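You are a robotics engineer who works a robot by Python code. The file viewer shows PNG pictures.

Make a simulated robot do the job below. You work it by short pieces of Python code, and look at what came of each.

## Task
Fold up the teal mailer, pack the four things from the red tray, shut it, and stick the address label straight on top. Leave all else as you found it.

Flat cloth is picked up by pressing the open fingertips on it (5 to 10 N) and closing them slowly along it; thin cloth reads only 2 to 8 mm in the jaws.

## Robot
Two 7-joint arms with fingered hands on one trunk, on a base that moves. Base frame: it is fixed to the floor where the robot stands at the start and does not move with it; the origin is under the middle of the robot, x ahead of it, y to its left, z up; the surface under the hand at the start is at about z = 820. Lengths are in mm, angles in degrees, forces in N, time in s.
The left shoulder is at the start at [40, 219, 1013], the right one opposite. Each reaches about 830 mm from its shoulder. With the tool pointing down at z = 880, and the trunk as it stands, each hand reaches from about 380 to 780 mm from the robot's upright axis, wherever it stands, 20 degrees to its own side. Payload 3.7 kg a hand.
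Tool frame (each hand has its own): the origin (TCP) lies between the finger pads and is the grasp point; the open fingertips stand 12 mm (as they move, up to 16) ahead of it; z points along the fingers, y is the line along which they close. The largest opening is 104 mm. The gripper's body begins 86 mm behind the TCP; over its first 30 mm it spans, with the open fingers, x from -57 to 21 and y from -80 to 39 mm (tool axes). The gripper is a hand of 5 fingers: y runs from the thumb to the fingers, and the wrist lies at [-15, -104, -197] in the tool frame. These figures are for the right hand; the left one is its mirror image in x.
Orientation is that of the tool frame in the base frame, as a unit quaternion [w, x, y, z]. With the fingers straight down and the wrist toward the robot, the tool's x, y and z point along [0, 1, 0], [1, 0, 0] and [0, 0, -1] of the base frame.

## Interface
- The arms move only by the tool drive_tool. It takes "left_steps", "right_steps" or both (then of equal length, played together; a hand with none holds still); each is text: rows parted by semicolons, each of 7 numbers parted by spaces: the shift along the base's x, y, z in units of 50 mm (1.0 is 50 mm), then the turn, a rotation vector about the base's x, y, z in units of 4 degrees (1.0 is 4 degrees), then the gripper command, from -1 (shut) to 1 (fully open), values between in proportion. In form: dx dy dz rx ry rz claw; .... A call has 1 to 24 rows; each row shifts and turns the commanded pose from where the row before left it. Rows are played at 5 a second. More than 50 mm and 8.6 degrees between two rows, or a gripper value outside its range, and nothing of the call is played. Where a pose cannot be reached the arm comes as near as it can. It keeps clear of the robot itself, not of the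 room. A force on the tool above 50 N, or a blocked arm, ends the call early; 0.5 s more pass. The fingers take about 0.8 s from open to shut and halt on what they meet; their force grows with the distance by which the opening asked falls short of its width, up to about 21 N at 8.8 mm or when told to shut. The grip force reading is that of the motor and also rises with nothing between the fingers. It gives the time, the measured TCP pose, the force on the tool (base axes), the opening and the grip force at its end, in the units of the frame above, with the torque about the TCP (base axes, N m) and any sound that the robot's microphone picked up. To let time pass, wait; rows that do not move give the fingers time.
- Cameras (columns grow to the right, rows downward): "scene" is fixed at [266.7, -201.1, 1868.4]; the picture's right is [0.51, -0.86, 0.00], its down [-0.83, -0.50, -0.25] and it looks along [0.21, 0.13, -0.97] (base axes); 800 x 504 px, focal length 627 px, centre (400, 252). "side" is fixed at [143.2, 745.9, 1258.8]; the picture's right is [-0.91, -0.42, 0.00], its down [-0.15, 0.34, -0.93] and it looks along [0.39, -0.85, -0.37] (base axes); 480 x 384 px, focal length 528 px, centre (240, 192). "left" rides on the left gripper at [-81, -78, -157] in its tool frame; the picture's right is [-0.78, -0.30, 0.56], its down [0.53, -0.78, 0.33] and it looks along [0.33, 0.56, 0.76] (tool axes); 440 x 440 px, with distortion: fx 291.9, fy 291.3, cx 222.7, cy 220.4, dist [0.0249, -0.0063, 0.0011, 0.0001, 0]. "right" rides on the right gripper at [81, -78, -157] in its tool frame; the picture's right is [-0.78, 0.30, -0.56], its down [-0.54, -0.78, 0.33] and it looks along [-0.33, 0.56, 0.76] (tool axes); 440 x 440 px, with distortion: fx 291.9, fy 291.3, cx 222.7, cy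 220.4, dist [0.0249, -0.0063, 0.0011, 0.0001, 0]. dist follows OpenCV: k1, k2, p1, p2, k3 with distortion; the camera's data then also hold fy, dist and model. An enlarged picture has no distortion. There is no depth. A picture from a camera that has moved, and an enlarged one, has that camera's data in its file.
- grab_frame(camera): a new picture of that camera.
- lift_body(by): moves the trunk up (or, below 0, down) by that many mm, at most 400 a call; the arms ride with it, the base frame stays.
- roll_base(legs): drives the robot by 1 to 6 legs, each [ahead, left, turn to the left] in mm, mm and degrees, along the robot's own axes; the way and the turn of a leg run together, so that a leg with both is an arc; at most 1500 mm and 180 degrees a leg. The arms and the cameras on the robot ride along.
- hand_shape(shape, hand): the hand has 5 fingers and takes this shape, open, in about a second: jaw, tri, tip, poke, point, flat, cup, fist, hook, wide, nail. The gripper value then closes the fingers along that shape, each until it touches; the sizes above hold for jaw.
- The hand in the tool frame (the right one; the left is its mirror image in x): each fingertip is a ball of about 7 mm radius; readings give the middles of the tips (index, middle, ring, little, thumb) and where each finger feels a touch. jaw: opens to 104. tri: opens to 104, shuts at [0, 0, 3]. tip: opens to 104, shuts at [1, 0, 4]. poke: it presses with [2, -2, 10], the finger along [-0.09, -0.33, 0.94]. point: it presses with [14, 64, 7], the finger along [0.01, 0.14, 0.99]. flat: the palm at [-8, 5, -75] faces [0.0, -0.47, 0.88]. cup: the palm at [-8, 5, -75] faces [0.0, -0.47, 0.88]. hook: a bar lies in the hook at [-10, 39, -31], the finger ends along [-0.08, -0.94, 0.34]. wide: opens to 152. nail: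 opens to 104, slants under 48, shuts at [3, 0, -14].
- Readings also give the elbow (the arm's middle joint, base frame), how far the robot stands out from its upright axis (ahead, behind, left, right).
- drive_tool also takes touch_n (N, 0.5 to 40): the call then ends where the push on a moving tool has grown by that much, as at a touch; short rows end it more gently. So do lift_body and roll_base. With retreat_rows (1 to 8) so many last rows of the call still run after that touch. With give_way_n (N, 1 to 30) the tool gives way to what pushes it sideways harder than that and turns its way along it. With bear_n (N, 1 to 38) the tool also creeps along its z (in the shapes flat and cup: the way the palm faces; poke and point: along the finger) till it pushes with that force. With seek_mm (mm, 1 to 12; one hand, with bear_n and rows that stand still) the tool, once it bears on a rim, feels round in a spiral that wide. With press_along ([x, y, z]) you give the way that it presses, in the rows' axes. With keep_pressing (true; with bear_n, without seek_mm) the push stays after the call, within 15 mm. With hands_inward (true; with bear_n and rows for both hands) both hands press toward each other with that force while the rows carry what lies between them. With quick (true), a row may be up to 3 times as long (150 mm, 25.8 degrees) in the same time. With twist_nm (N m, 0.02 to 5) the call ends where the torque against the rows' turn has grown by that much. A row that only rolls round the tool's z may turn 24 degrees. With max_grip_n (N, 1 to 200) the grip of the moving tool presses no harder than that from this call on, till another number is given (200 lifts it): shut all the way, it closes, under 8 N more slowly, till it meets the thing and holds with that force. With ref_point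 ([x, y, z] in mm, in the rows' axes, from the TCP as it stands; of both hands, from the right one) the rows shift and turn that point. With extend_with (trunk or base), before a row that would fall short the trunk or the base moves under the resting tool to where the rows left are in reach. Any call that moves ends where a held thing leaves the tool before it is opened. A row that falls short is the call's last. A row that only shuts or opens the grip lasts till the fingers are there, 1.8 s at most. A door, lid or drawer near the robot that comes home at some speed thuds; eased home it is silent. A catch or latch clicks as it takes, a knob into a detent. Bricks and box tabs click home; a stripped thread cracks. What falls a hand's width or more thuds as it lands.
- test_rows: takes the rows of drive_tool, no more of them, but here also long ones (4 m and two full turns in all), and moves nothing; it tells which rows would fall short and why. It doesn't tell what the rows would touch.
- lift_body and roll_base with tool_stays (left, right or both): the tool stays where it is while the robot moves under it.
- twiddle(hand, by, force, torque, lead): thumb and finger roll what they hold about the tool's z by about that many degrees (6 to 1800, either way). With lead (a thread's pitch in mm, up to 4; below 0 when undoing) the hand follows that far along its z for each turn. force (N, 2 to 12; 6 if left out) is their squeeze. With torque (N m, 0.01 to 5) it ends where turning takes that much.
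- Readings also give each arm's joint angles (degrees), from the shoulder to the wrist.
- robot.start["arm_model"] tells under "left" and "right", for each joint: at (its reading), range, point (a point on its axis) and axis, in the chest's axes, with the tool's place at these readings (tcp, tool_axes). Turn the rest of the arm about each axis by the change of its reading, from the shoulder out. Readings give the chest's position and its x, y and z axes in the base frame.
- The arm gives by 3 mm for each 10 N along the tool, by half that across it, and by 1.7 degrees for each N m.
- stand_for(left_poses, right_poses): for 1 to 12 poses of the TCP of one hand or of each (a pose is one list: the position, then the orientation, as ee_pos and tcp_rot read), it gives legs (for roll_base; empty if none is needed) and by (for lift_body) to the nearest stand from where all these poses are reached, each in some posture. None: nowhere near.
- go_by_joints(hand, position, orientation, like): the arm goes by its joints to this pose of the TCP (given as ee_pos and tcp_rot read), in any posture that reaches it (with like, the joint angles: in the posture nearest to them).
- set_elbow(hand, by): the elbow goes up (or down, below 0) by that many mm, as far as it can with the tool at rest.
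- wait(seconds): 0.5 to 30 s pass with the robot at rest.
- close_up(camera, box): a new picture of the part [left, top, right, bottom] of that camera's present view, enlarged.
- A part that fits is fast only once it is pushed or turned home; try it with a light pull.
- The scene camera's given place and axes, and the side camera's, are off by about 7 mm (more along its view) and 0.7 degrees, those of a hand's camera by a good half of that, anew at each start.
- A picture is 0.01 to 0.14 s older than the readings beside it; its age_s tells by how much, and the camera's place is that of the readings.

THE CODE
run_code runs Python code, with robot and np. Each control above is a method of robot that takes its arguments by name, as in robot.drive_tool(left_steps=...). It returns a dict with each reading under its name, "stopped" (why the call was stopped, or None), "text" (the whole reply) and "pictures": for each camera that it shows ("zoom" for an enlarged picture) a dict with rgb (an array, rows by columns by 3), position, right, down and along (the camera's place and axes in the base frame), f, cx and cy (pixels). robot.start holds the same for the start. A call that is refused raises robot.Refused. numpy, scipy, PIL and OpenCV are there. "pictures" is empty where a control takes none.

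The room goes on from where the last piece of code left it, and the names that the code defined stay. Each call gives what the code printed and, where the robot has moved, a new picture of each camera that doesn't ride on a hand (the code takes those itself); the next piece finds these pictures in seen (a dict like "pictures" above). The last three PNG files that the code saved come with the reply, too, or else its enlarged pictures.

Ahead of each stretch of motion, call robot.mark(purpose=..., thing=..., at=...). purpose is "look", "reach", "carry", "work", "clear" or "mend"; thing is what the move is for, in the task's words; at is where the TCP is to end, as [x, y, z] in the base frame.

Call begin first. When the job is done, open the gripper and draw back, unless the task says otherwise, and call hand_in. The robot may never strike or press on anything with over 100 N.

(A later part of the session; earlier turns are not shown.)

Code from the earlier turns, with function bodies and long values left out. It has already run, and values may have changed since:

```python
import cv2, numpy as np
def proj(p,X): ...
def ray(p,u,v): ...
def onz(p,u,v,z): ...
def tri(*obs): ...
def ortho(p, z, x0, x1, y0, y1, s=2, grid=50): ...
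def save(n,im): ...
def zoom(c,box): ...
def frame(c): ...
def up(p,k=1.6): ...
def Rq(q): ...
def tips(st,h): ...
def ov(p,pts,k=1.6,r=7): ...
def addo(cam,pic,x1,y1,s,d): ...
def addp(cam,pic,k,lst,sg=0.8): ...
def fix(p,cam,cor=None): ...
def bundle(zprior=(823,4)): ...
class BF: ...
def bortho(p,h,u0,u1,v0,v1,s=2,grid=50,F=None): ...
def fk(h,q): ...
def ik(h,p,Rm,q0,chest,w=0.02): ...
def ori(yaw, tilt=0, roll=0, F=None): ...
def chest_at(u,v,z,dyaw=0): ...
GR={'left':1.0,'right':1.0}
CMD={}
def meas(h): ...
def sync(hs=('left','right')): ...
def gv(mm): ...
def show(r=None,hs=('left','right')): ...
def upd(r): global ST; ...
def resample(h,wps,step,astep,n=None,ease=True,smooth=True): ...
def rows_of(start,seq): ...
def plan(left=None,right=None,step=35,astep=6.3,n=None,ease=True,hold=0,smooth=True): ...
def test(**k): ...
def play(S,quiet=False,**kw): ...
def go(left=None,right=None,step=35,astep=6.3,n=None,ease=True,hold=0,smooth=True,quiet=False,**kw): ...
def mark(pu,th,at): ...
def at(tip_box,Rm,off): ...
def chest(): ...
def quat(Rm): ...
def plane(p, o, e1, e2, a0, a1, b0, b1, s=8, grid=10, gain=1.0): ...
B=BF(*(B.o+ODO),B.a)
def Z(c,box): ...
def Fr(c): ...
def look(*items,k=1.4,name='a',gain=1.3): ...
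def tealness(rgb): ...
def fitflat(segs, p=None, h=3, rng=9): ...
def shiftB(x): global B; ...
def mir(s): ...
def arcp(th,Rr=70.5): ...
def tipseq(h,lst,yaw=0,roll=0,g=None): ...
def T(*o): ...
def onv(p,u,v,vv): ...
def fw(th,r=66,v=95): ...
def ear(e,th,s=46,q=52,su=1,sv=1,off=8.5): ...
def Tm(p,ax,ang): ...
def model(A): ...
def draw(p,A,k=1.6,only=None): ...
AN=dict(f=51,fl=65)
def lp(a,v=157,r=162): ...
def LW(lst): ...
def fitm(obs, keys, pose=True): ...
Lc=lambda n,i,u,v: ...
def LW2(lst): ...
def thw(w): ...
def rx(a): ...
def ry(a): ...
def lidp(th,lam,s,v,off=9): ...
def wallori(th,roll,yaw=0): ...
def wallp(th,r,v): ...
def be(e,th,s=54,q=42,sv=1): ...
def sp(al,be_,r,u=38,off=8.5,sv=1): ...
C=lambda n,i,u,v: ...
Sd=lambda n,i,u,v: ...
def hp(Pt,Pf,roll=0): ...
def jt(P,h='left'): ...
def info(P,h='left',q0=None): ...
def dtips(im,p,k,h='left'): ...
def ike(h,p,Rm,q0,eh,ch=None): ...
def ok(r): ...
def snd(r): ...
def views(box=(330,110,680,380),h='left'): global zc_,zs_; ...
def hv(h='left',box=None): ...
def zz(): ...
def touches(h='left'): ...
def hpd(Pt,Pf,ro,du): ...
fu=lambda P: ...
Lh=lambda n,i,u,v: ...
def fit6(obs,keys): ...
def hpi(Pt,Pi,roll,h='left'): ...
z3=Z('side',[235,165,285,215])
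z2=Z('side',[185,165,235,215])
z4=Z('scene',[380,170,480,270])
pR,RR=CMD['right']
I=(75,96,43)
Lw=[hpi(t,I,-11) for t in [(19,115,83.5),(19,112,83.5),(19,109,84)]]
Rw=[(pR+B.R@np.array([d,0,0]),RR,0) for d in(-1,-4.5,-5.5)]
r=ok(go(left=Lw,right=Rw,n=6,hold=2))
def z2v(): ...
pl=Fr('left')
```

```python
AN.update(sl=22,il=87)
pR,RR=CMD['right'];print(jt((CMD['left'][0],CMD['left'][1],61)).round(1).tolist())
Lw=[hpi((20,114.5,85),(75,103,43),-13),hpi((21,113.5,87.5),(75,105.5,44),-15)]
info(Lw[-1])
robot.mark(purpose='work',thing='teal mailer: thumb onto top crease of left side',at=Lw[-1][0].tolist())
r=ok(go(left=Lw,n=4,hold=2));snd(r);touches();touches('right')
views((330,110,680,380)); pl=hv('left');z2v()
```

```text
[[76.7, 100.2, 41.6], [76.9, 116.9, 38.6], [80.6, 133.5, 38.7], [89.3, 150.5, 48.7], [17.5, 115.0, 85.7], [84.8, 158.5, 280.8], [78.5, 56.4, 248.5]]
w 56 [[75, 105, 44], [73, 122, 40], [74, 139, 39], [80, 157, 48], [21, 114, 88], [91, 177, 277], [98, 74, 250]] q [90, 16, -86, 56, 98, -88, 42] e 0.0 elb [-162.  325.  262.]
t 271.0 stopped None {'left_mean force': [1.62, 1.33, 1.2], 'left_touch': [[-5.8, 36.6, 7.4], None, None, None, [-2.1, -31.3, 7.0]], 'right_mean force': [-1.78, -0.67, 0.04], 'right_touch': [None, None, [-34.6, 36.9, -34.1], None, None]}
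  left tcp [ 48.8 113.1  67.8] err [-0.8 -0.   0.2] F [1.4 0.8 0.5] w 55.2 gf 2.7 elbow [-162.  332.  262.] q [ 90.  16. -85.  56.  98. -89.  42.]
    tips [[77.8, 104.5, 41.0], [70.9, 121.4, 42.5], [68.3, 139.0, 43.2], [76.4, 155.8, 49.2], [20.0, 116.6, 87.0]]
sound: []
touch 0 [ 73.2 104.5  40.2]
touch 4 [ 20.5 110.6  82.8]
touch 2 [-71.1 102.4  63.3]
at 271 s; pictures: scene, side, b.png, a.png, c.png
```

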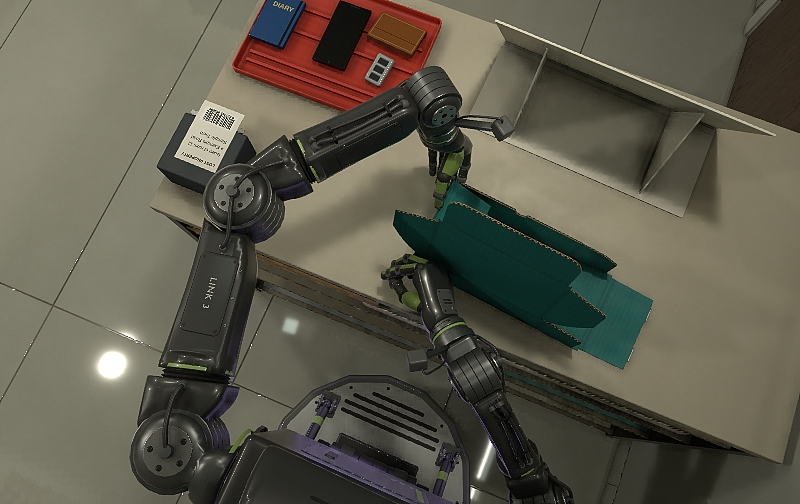

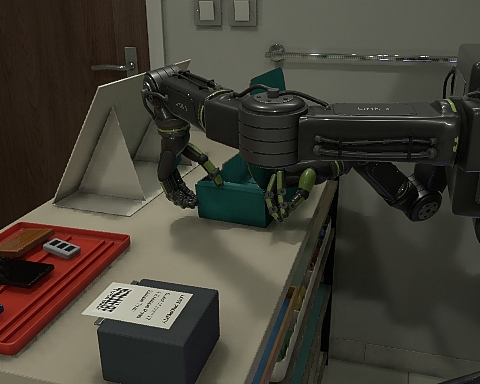

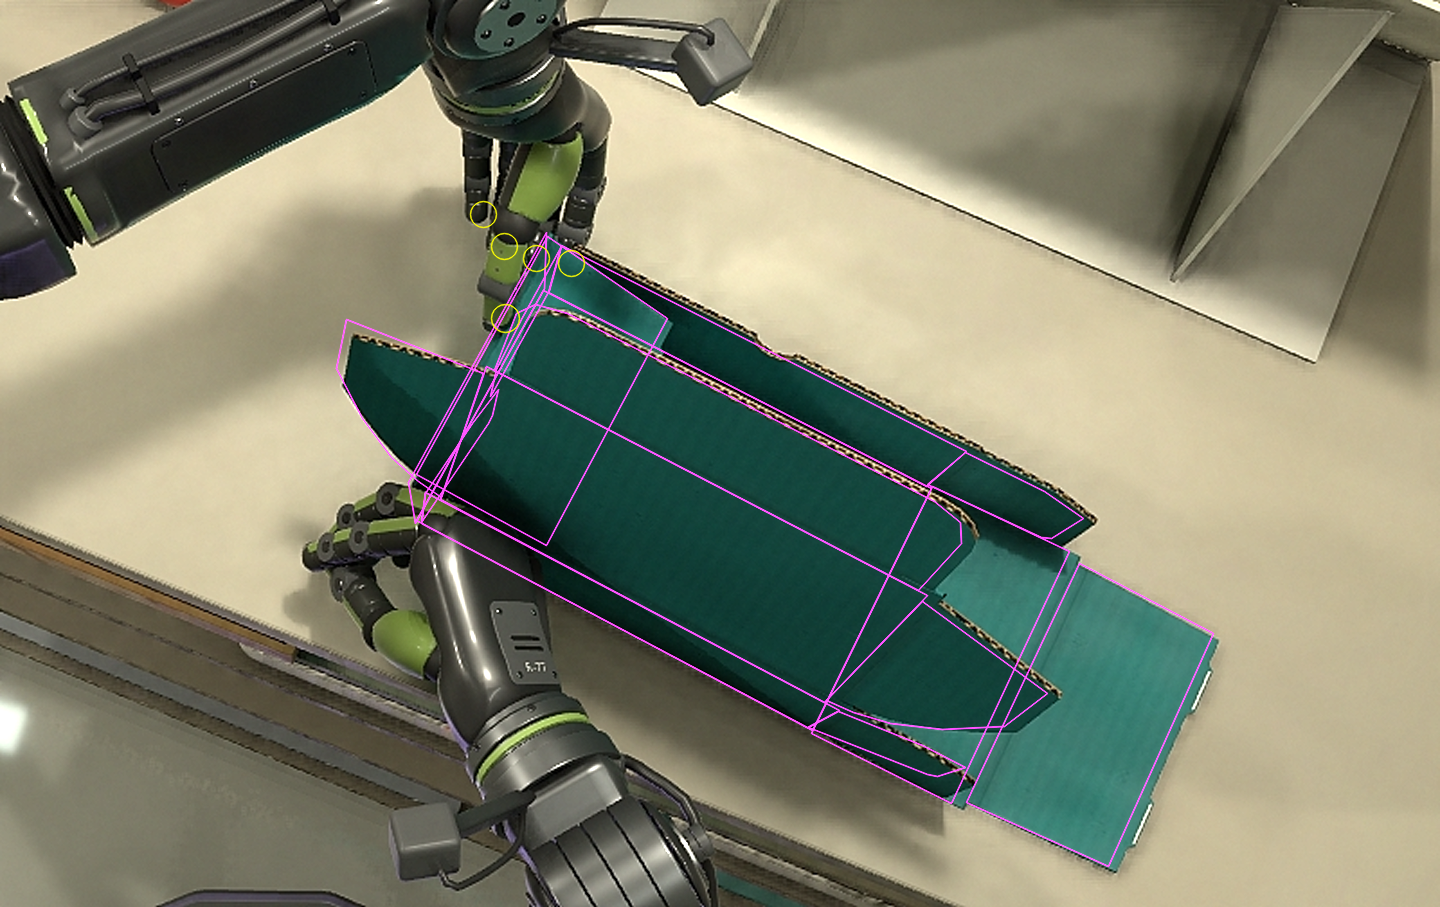

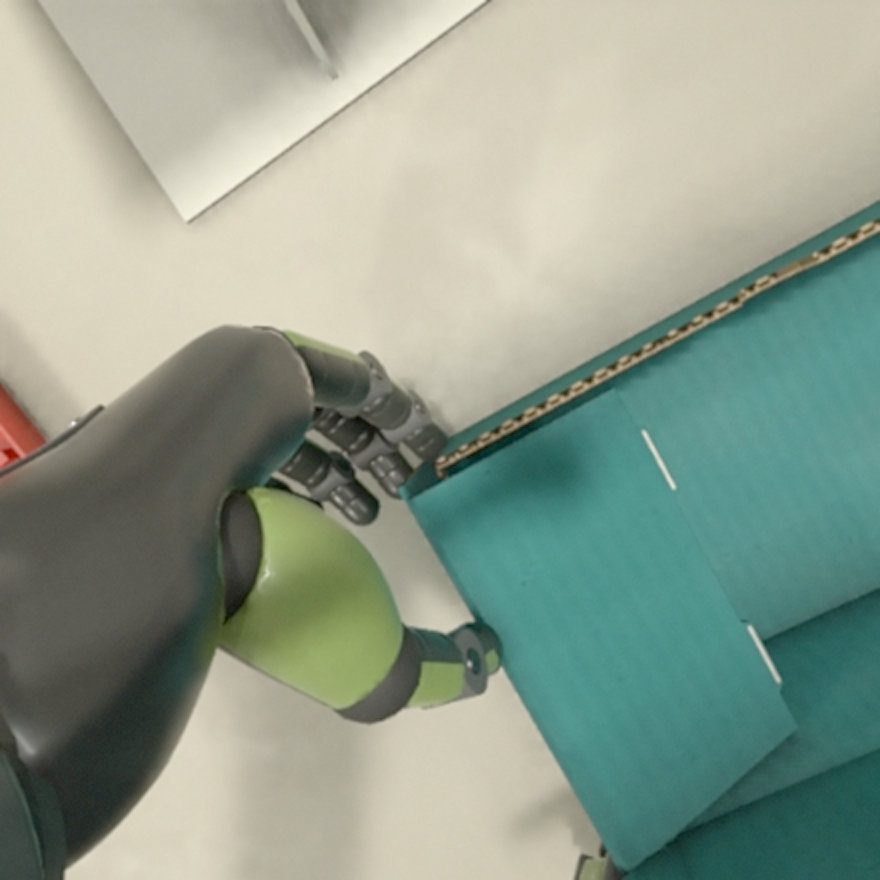

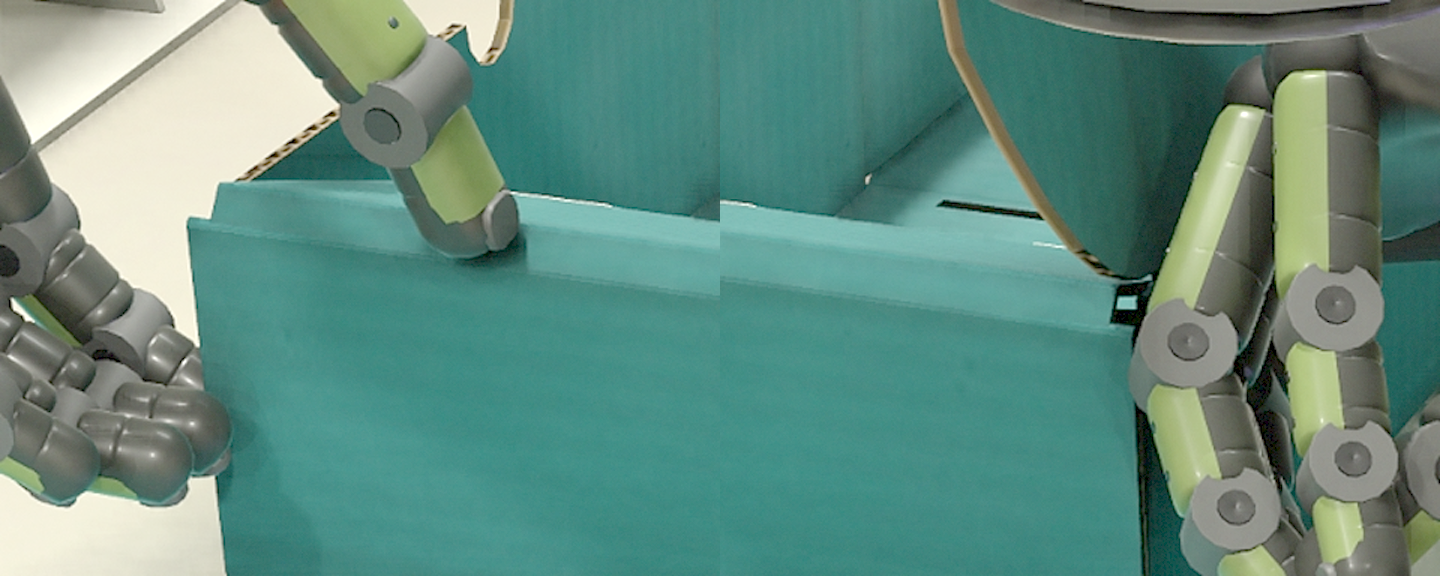

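```python
shiftB([0.3,-3,0])
pR,RR=CMD['right']
Lw=[hpi((21,116,89),(74.5,107.5,44),-15),hpi((21,113.5,90),(74.5,106,44),-15)]
Rw=[(pR+B.R@np.array([2.5,0,0]),RR,0)]*2
S=plan(left=Lw,n=4,hold=2);S['right']=[(Rw[0][0],RR,GR['right'])]*len(S['left'])
r=ok(play(S));snd(r);touches();touches('right')
views((330,110,680,380)); pl=hv('left');z2v()
```

```text
t 272.7 stopped None {'left_mean force': [4.8, 0.68, 0.12], 'left_touch': [[-7.3, 39.1, 6.3], None, None, None, [1.1, -29.4, 8.4]], 'right_mean force': [-4.38, -0.87, -0.04], 'right_touch': [None, None, [-35.5, 36.3, -39.1], None, None]}
  left tcp [ 48.5 112.6  68.9] err [-0.9 -0.8  0.1] F [3.  0.1 2.4] w 57.0 gf 3.8 elbow [-160.  322.  265.] q [ 90.  14. -85.  53.  98. -90.  41.]
    tips [[77.5, 105.3, 40.6], [69.6, 121.4, 41.8], [70.2, 139.1, 41.4], [76.0, 156.8, 48.0], [21.1, 112.8, 89.0]]
  right tcp [-119.9  141.    53.7] err [-1.2  1.7  0.3] F [-2.9 -1.2  0.1] w 0.2 gf 21.2 elbow [-322. -254.  -36.] q [ 15.  13. -41. 130.  20. -58.  53.]
    tips [[-121.8, 145.4, 54.3], [-108.9, 140.2, 44.3], [-107.3, 125.3, 35.5], [-96.5, 109.8, 33.2], [-115.2, 139.2, 50.5]]
sound: []
touch 0 [ 74.8 103.3  39.8]
touch 4 [ 20.9 112.4  82.1]
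touch 2 [-70.8 101.3  64.9]
at 273 s; pictures: scene, side, b.png, a.png, c.png
```

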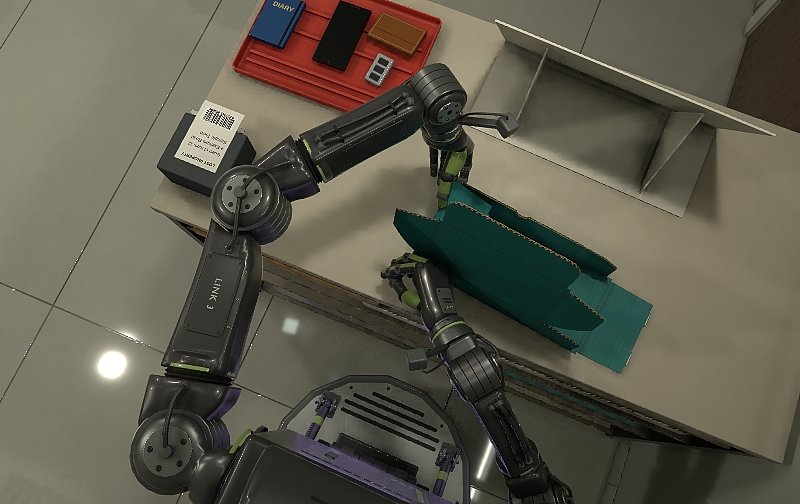

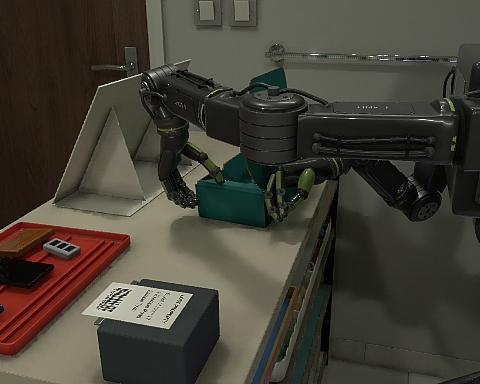

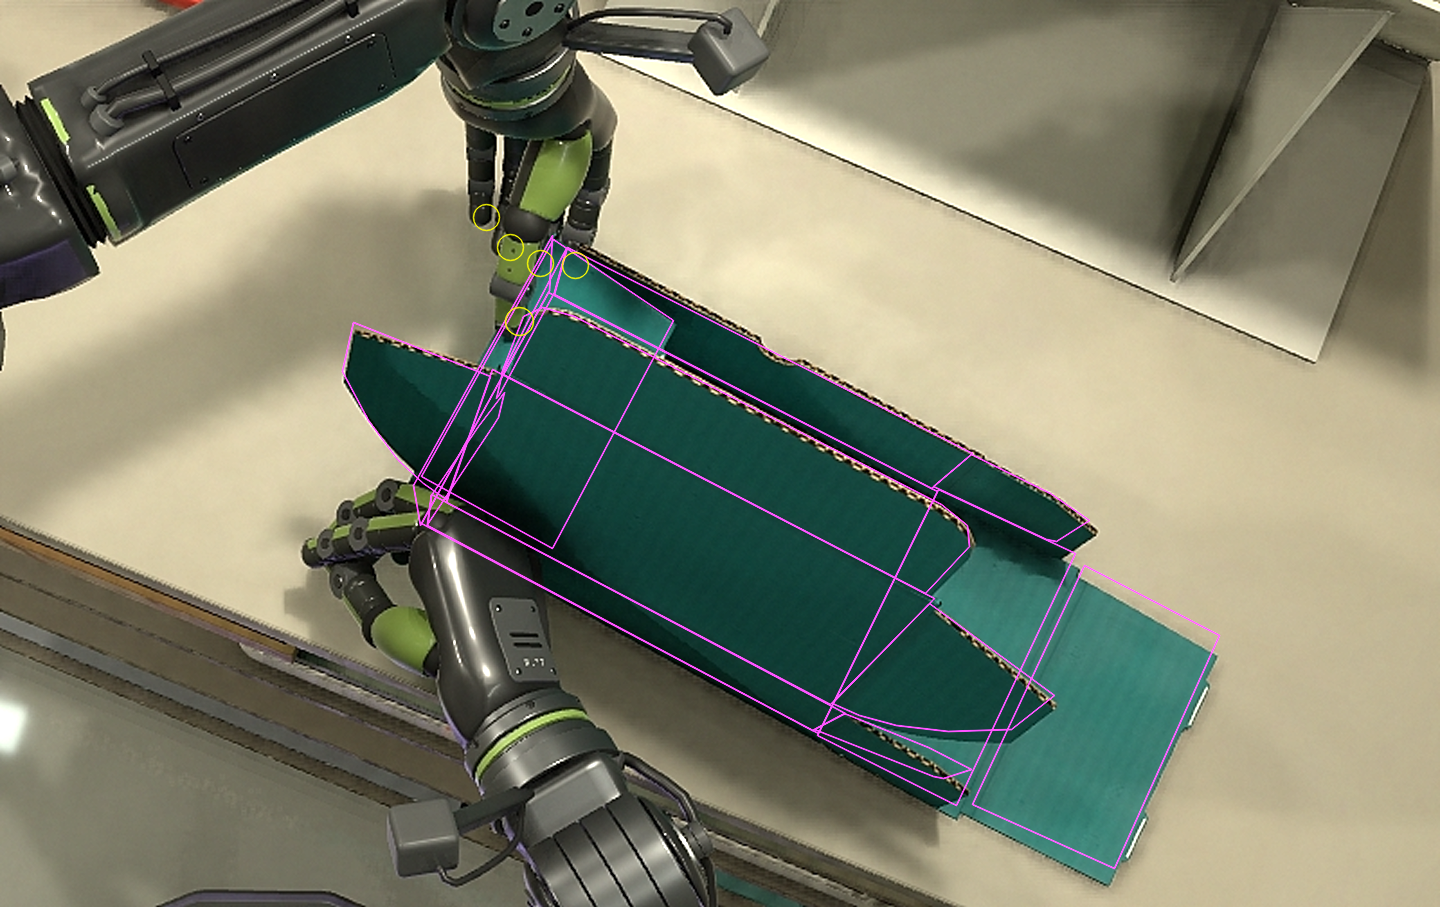

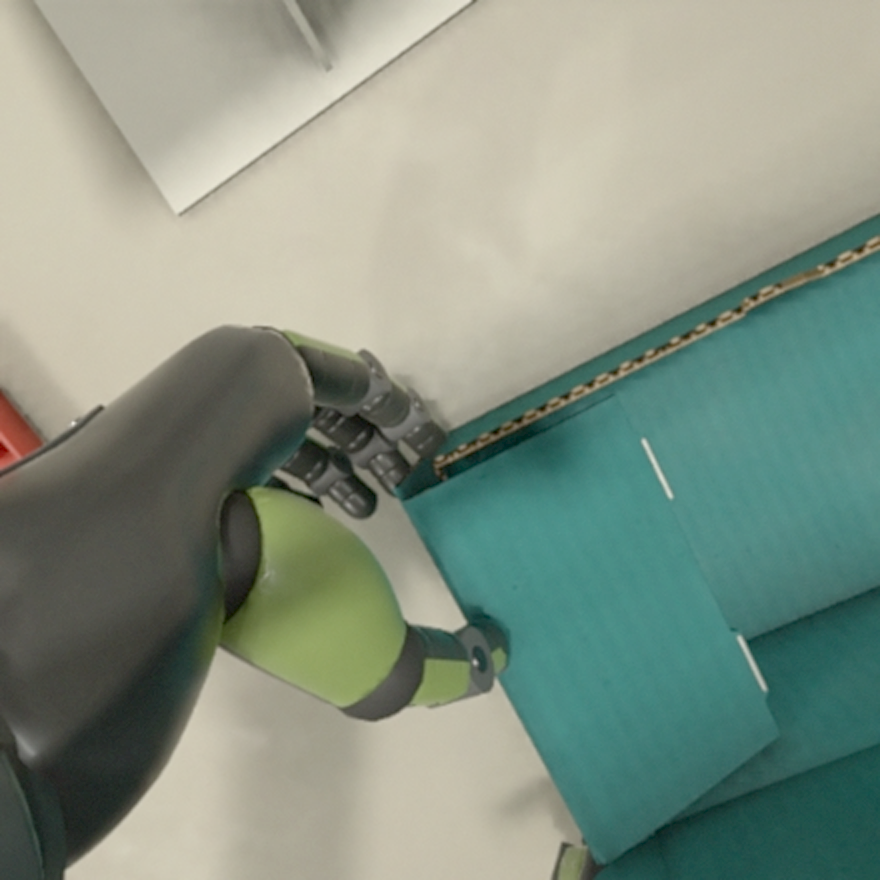

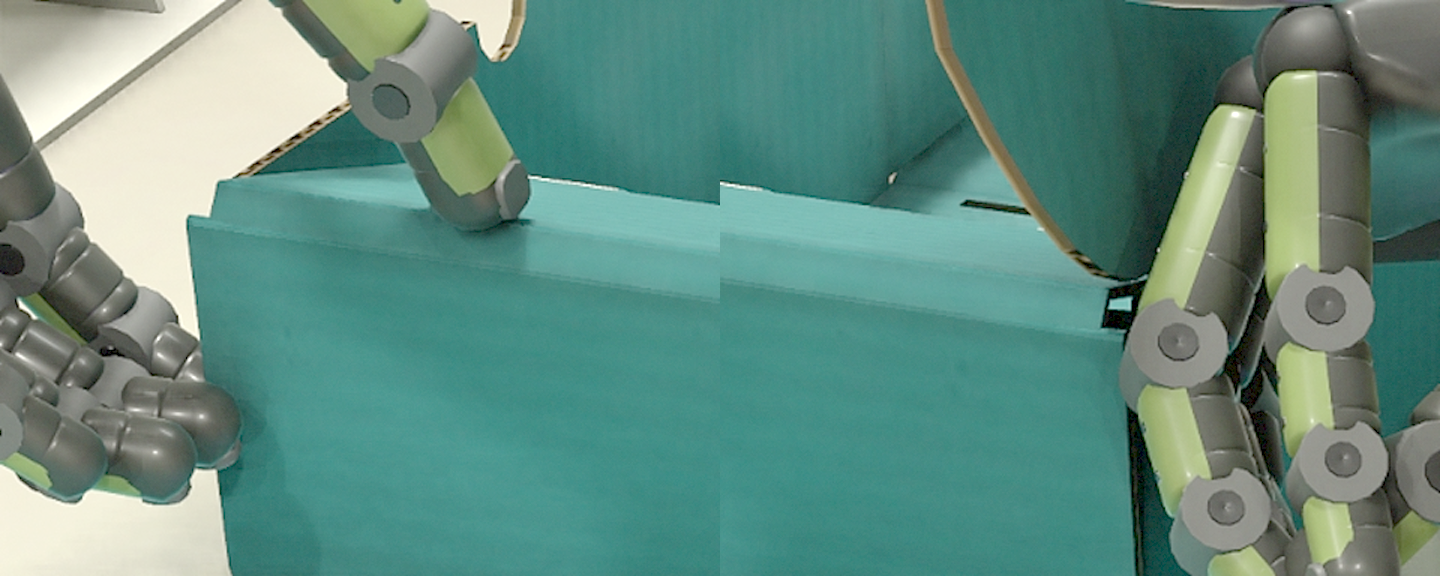

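```python
pR,RR=CMD['right']
Lw=[hpi((21,113,86),(74.5,106,42),-15),hpi((21,109.5,81.5),(74.5,105,39),-15)]
robot.mark(purpose='work',thing='teal mailer: press top of left side wall down',at=Lw[-1][0].tolist())
S=plan(left=Lw,n=5,hold=2);S['right']=[(pR+B.R@np.array([-2.5,0,0])*np.clip((i-2)/2,0,1),RR,GR['right']) for i in range(len(S['left']))]
r=ok(play(S));snd(r);touches();touches('right')
views((330,110,680,380)); pl=hv('left');z2v()
```

```text
t 275.0 stopped None {'left_mean force': [3.59, 3.2, 10.96], 'left_touch': [[-7.5, 37.1, 6.5], None, None, None, [0.9, -33.2, 6.1]], 'right_mean force': [-0.4, -0.15, 0.24], 'right_touch': [None, None, [-35.5, 37.0, -36.7], None, None]}
  left tcp [ 49.5 112.2  68. ] err [0.4 1.2 5.9] F [ 3.8  2.2 10.9] w 56.3 gf 3.9 elbow [-165.  329.  261.] q [ 89.  16. -85.  57.  97. -88.  46.]
    tips [[78.6, 106.1, 41.1], [68.4, 122.4, 42.7], [68.1, 139.2, 43.0], [74.7, 157.7, 48.8], [20.1, 112.4, 90.0]]
  right tcp [-122.2  141.5   53. ] err [-1.   2.3 -0.4] F [-0.5  0.   0.1] w 0.2 gf 20.8 elbow [-328. -259.  -33.] q [ 15.  14. -41. 130.  20. -58.  52.]
    tips [[-124.1, 146.0, 53.6], [-111.2, 140.8, 43.6], [-107.3, 127.1, 34.1], [-98.6, 110.5, 32.5], [-117.4, 139.8, 49.8]]
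sound: []
touch 0 [ 75.4 103.9  40.9]
touch 4 [ 20.1 110.9  84.5]
touch 2 [-72.4 104.2  62.9]
at 275 s; pictures: scene, side, b.png, a.png, c.png
```

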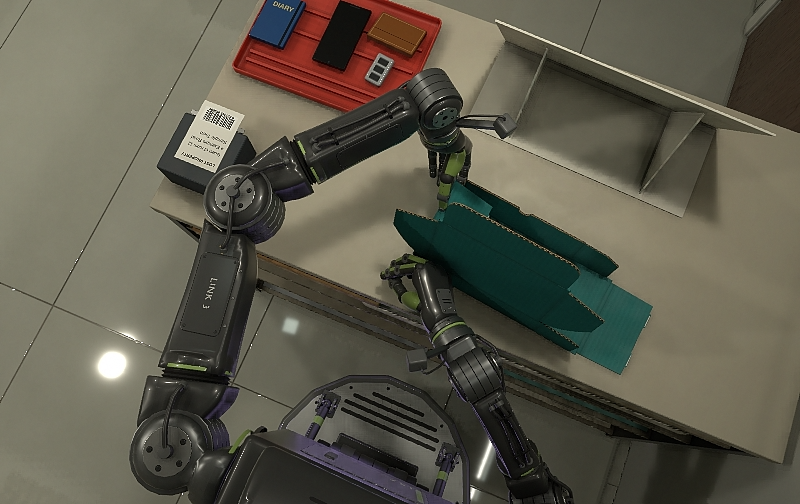

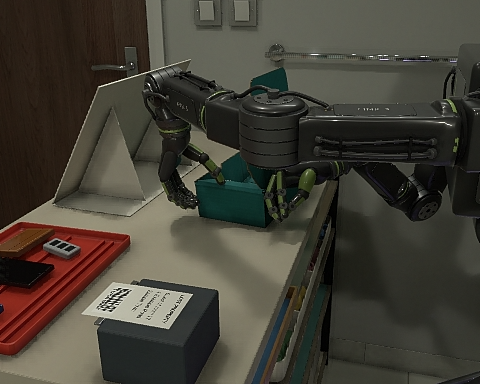

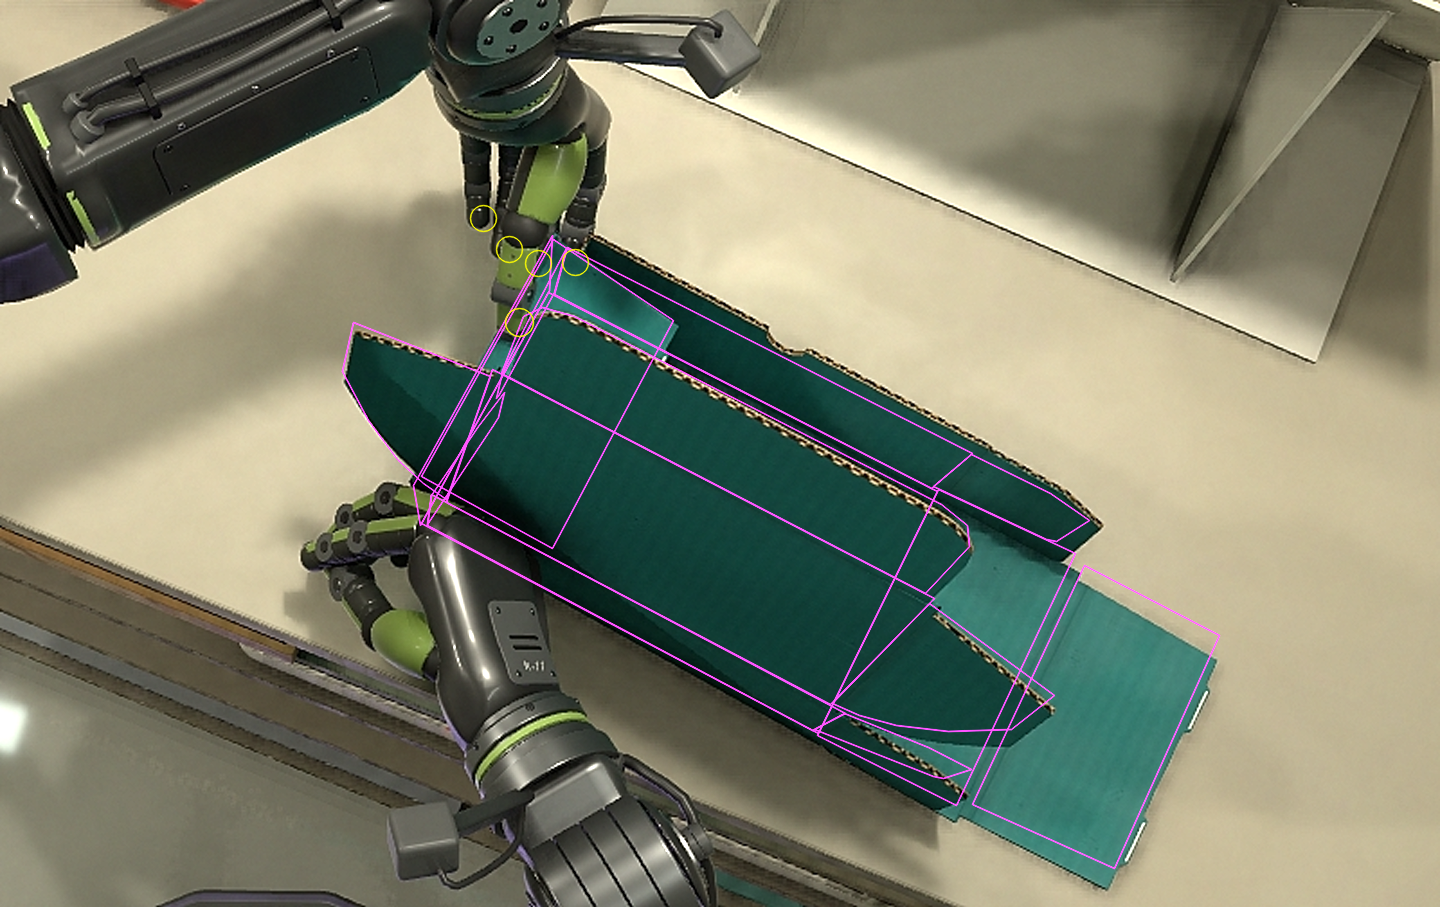

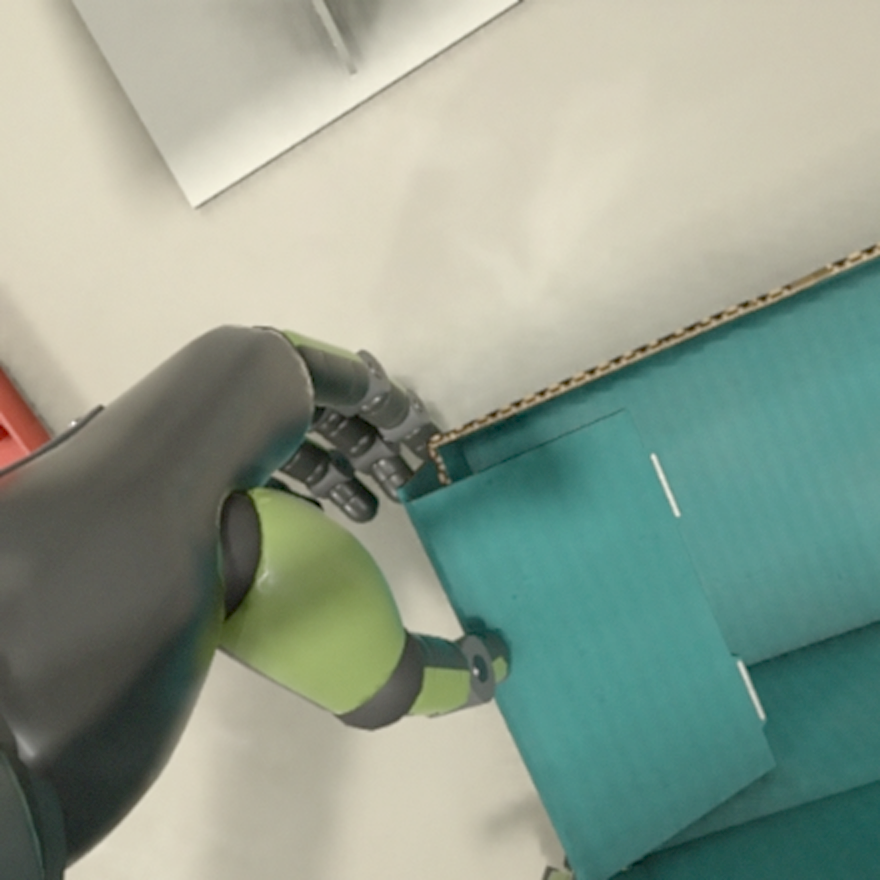

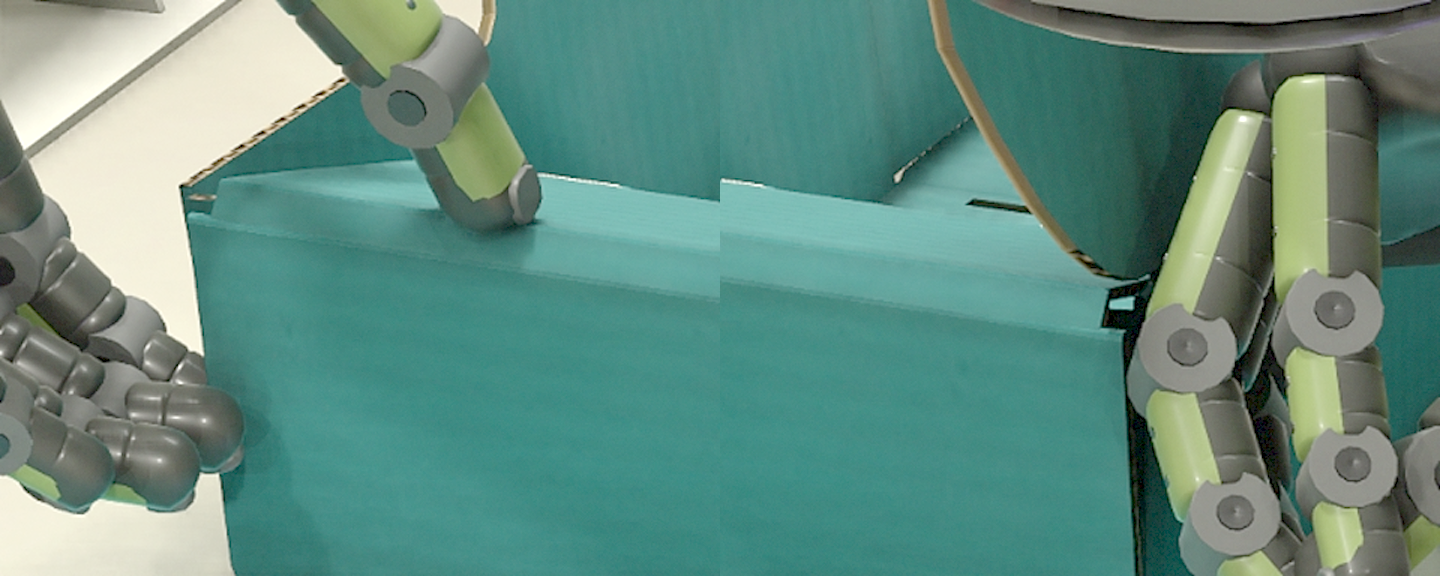

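```python
AN.update(f=80)
fitm([Sd('ol',0,432,646),Sd('ol',3,868,717),Sd('ol',2,860,479),Sd('ol',1,410,421),C('ir',2,1108,889),C('ir',1,1217,661),C('f',2,978,452),Sd('f',1,408,405),C('fr',3,1102,524),C('il',1,678,326),C('or',1,1071,570)],['f','ol','il','or','fr'])
show();touches();print(B.o,B.a)
views((330,110,680,380))
pl=Z('left',[170,190,290,350]);save('a',dtips(np.clip(draw(pl,AN,2,['ol','il','f','base'])*1.8,0,255).astype(np.uint8),pl,2,'left'))
```

```text
shift [-2.9 -1.3 -1.9] {'f': 83.6, 'ol': 84.9, 'il': 87.0, 'or': 7.0, 'fr': -4.7} res [0.3, -3.0, -0.3, -0.1, 0.0, 2.5, 0.9, -1.1, -2.3, -0.3, -0.1, -1.6, 1.6, 0.3, 0.1, 0.0, -3.0, -0.4, -0.1, -0.3, 1.8, 0.6]
t 275.0 stopped None {'left_mean force': [3.59, 3.2, 10.96], 'left_touch': [[-7.5, 37.1, 6.5], None, None, None, [0.9, -33.2, 6.1]], 'right_mean force': [-0.4, -0.15, 0.24], 'right_touch': [None, None, [-35.5, 37.0, -36.7], None, None]}
  left tcp [ 48.6 115.2  68. ] err [0.3 1.2 5.9] F [ 3.7  2.3 10.9] w 56.3 gf 3.9 elbow [-173.  325.  261.] q [ 89.  16. -85.  57.  97. -88.  46.]
    tips [[78.0, 110.1, 41.1], [67.2, 126.0, 42.7], [66.3, 142.8, 43.0], [72.3, 161.5, 48.8], [19.2, 114.4, 90.0]]
  right tcp [-124.   138.8   53. ] err [-1.1  2.2 -0.4] F [-0.5 -0.   0.1] w 0.2 gf 20.8 elbow [-316. -269.  -33.] q [ 15.  14. -41. 130.  20. -58.  52.]
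    tips [[-126.0, 143.2, 53.6], [-112.9, 138.5, 43.6], [-108.5, 124.9, 34.1], [-99.3, 108.6, 32.5], [-119.1, 137.2, 49.8]]
touch 0 [ 74.8 107.7  40.9]
touch 4 [ 19.3 112.9  84.5]
[ 557.6 -225.1  818.3] -0.03382362119667448
at 275 s; pictures: b.png, c.png, a.png
```

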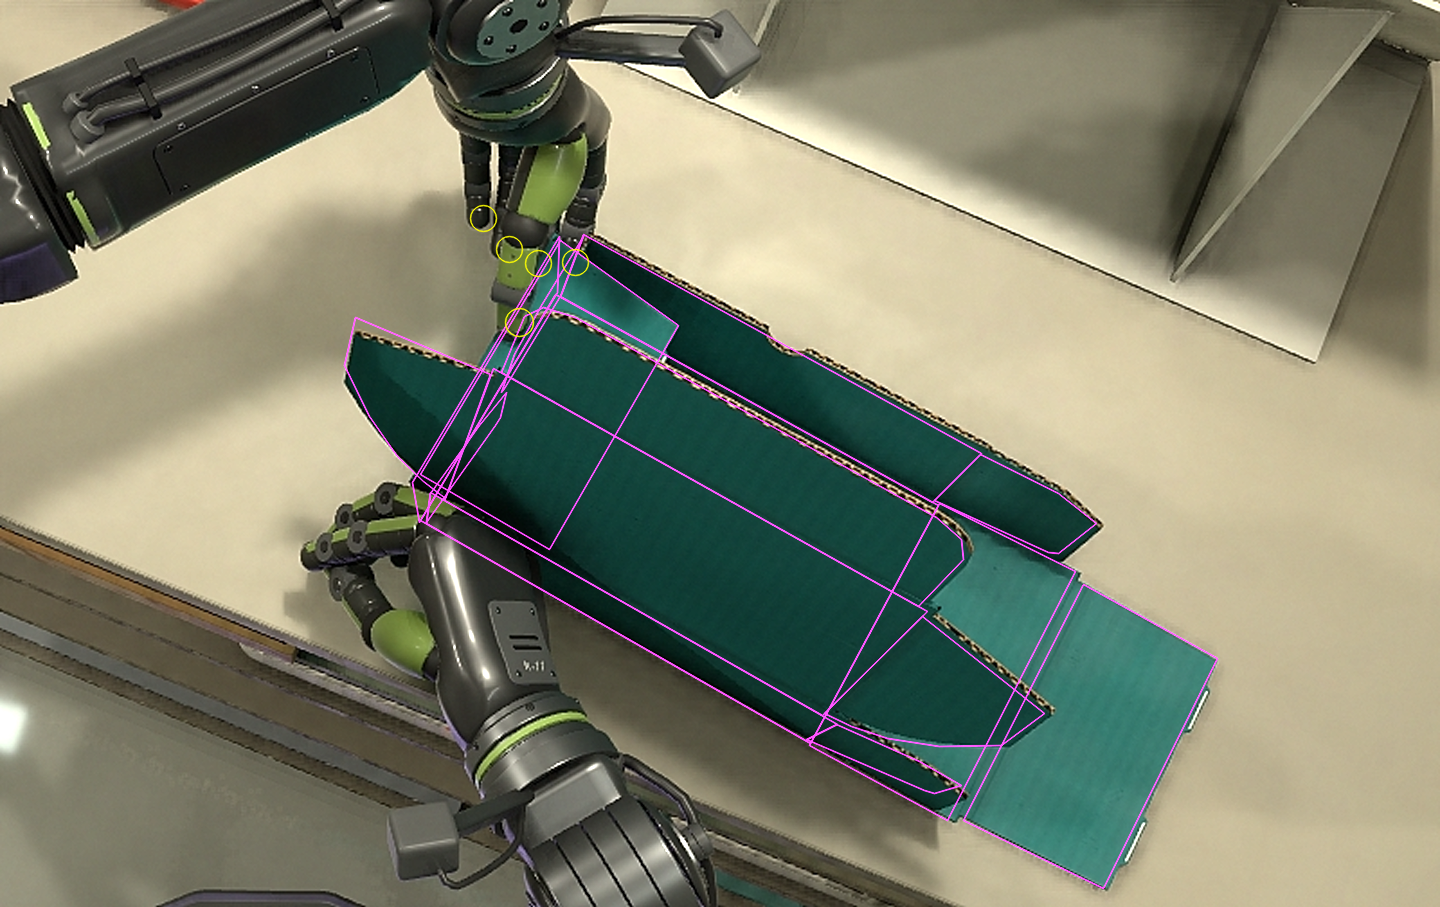

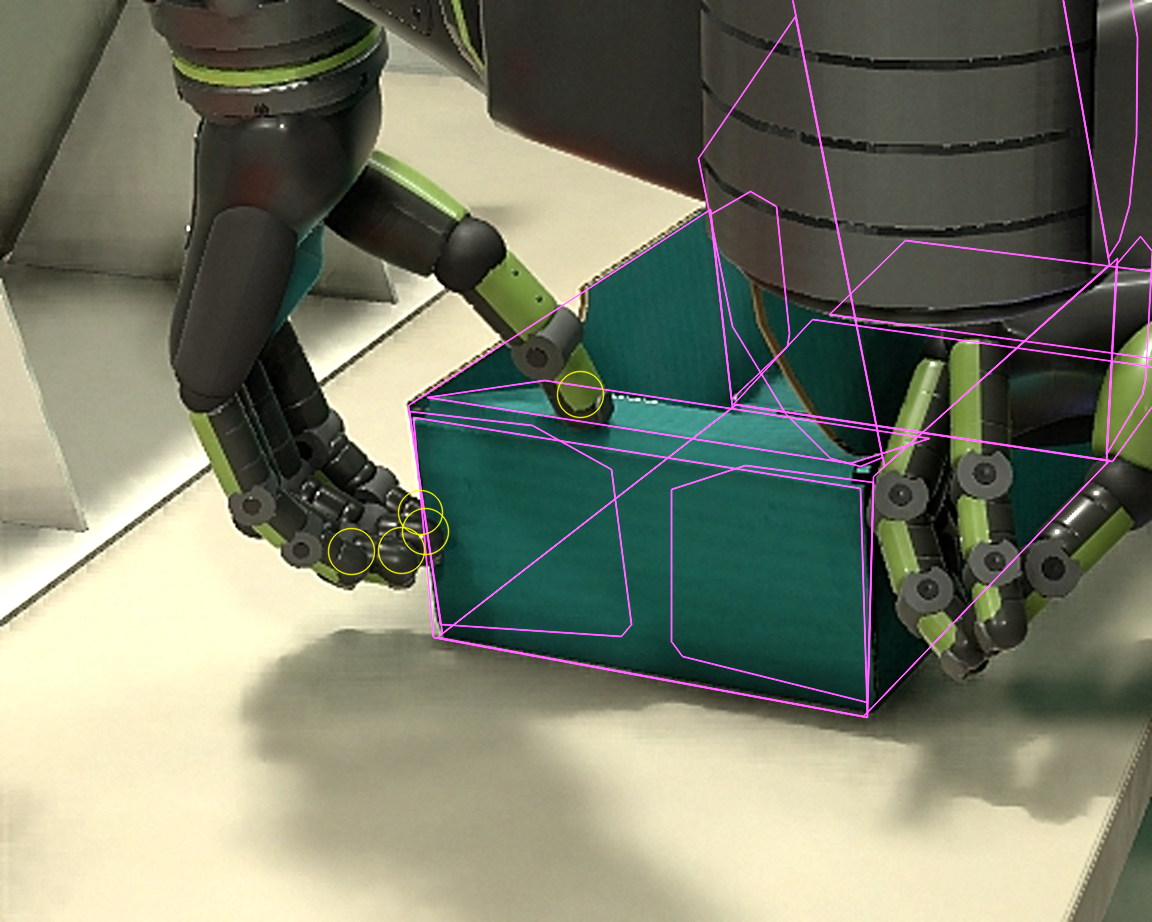

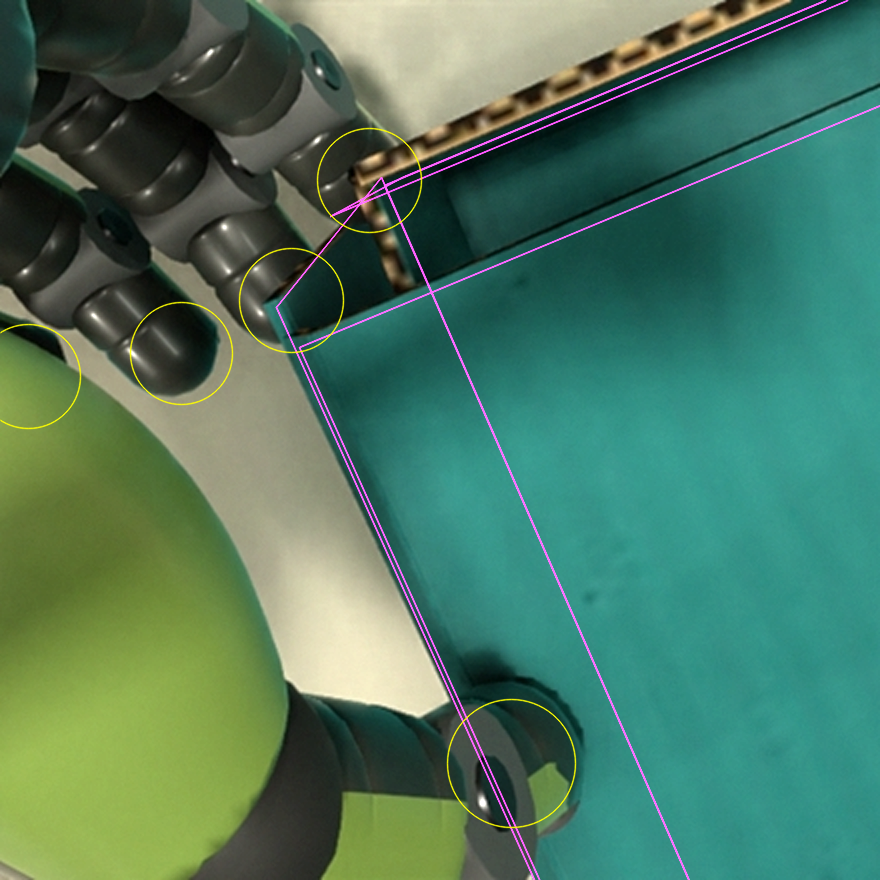

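```python
def rel(h,d,w=None):
    p,Rm=CMD[h];return (p+B.R@np.array(d,float),Rm,(GR[h]+1)*52 if w is None else w)
print((GR['left']+1)*52)
r=ok(go(left=[rel('left',(0,-3.5,-12))],n=6,hold=2));snd(r);touches();touches('right')
views((330,110,680,380)); pl=hv('left');z2v()
```

```text
54.209236911139996
t 276.7 stopped None {'left_mean force': [7.43, 6.96, 23.31], 'left_touch': [[-7.0, 36.0, 7.5], None, None, None, [1.0, -38.6, 6.2]], 'right_mean force': [-1.07, -0.49, 0.1], 'right_touch': [None, None, [-34.7, 37.0, -35.9], None, None]}
  left tcp [ 50.7 113.5  62.6] err [ 2.4  3.  12.5] F [ 8.5  6.4 23.5] w 56.9 gf 4.9 elbow [-170.  322.  258.] q [ 89.  15. -85.  55.  97. -88.  45.]
    tips [[78.3, 109.5, 37.1], [69.0, 124.3, 37.1], [68.0, 141.1, 37.3], [73.9, 159.8, 43.0], [18.1, 111.2, 88.2]]
sound: []
touch 0 [ 75.2 106.2  35.3]
touch 4 [ 17.3 110.9  82.7]
touch 2 [-73.3 104.3  63. ]
at 277 s; pictures: scene, side, b.png, a.png, c.png
```

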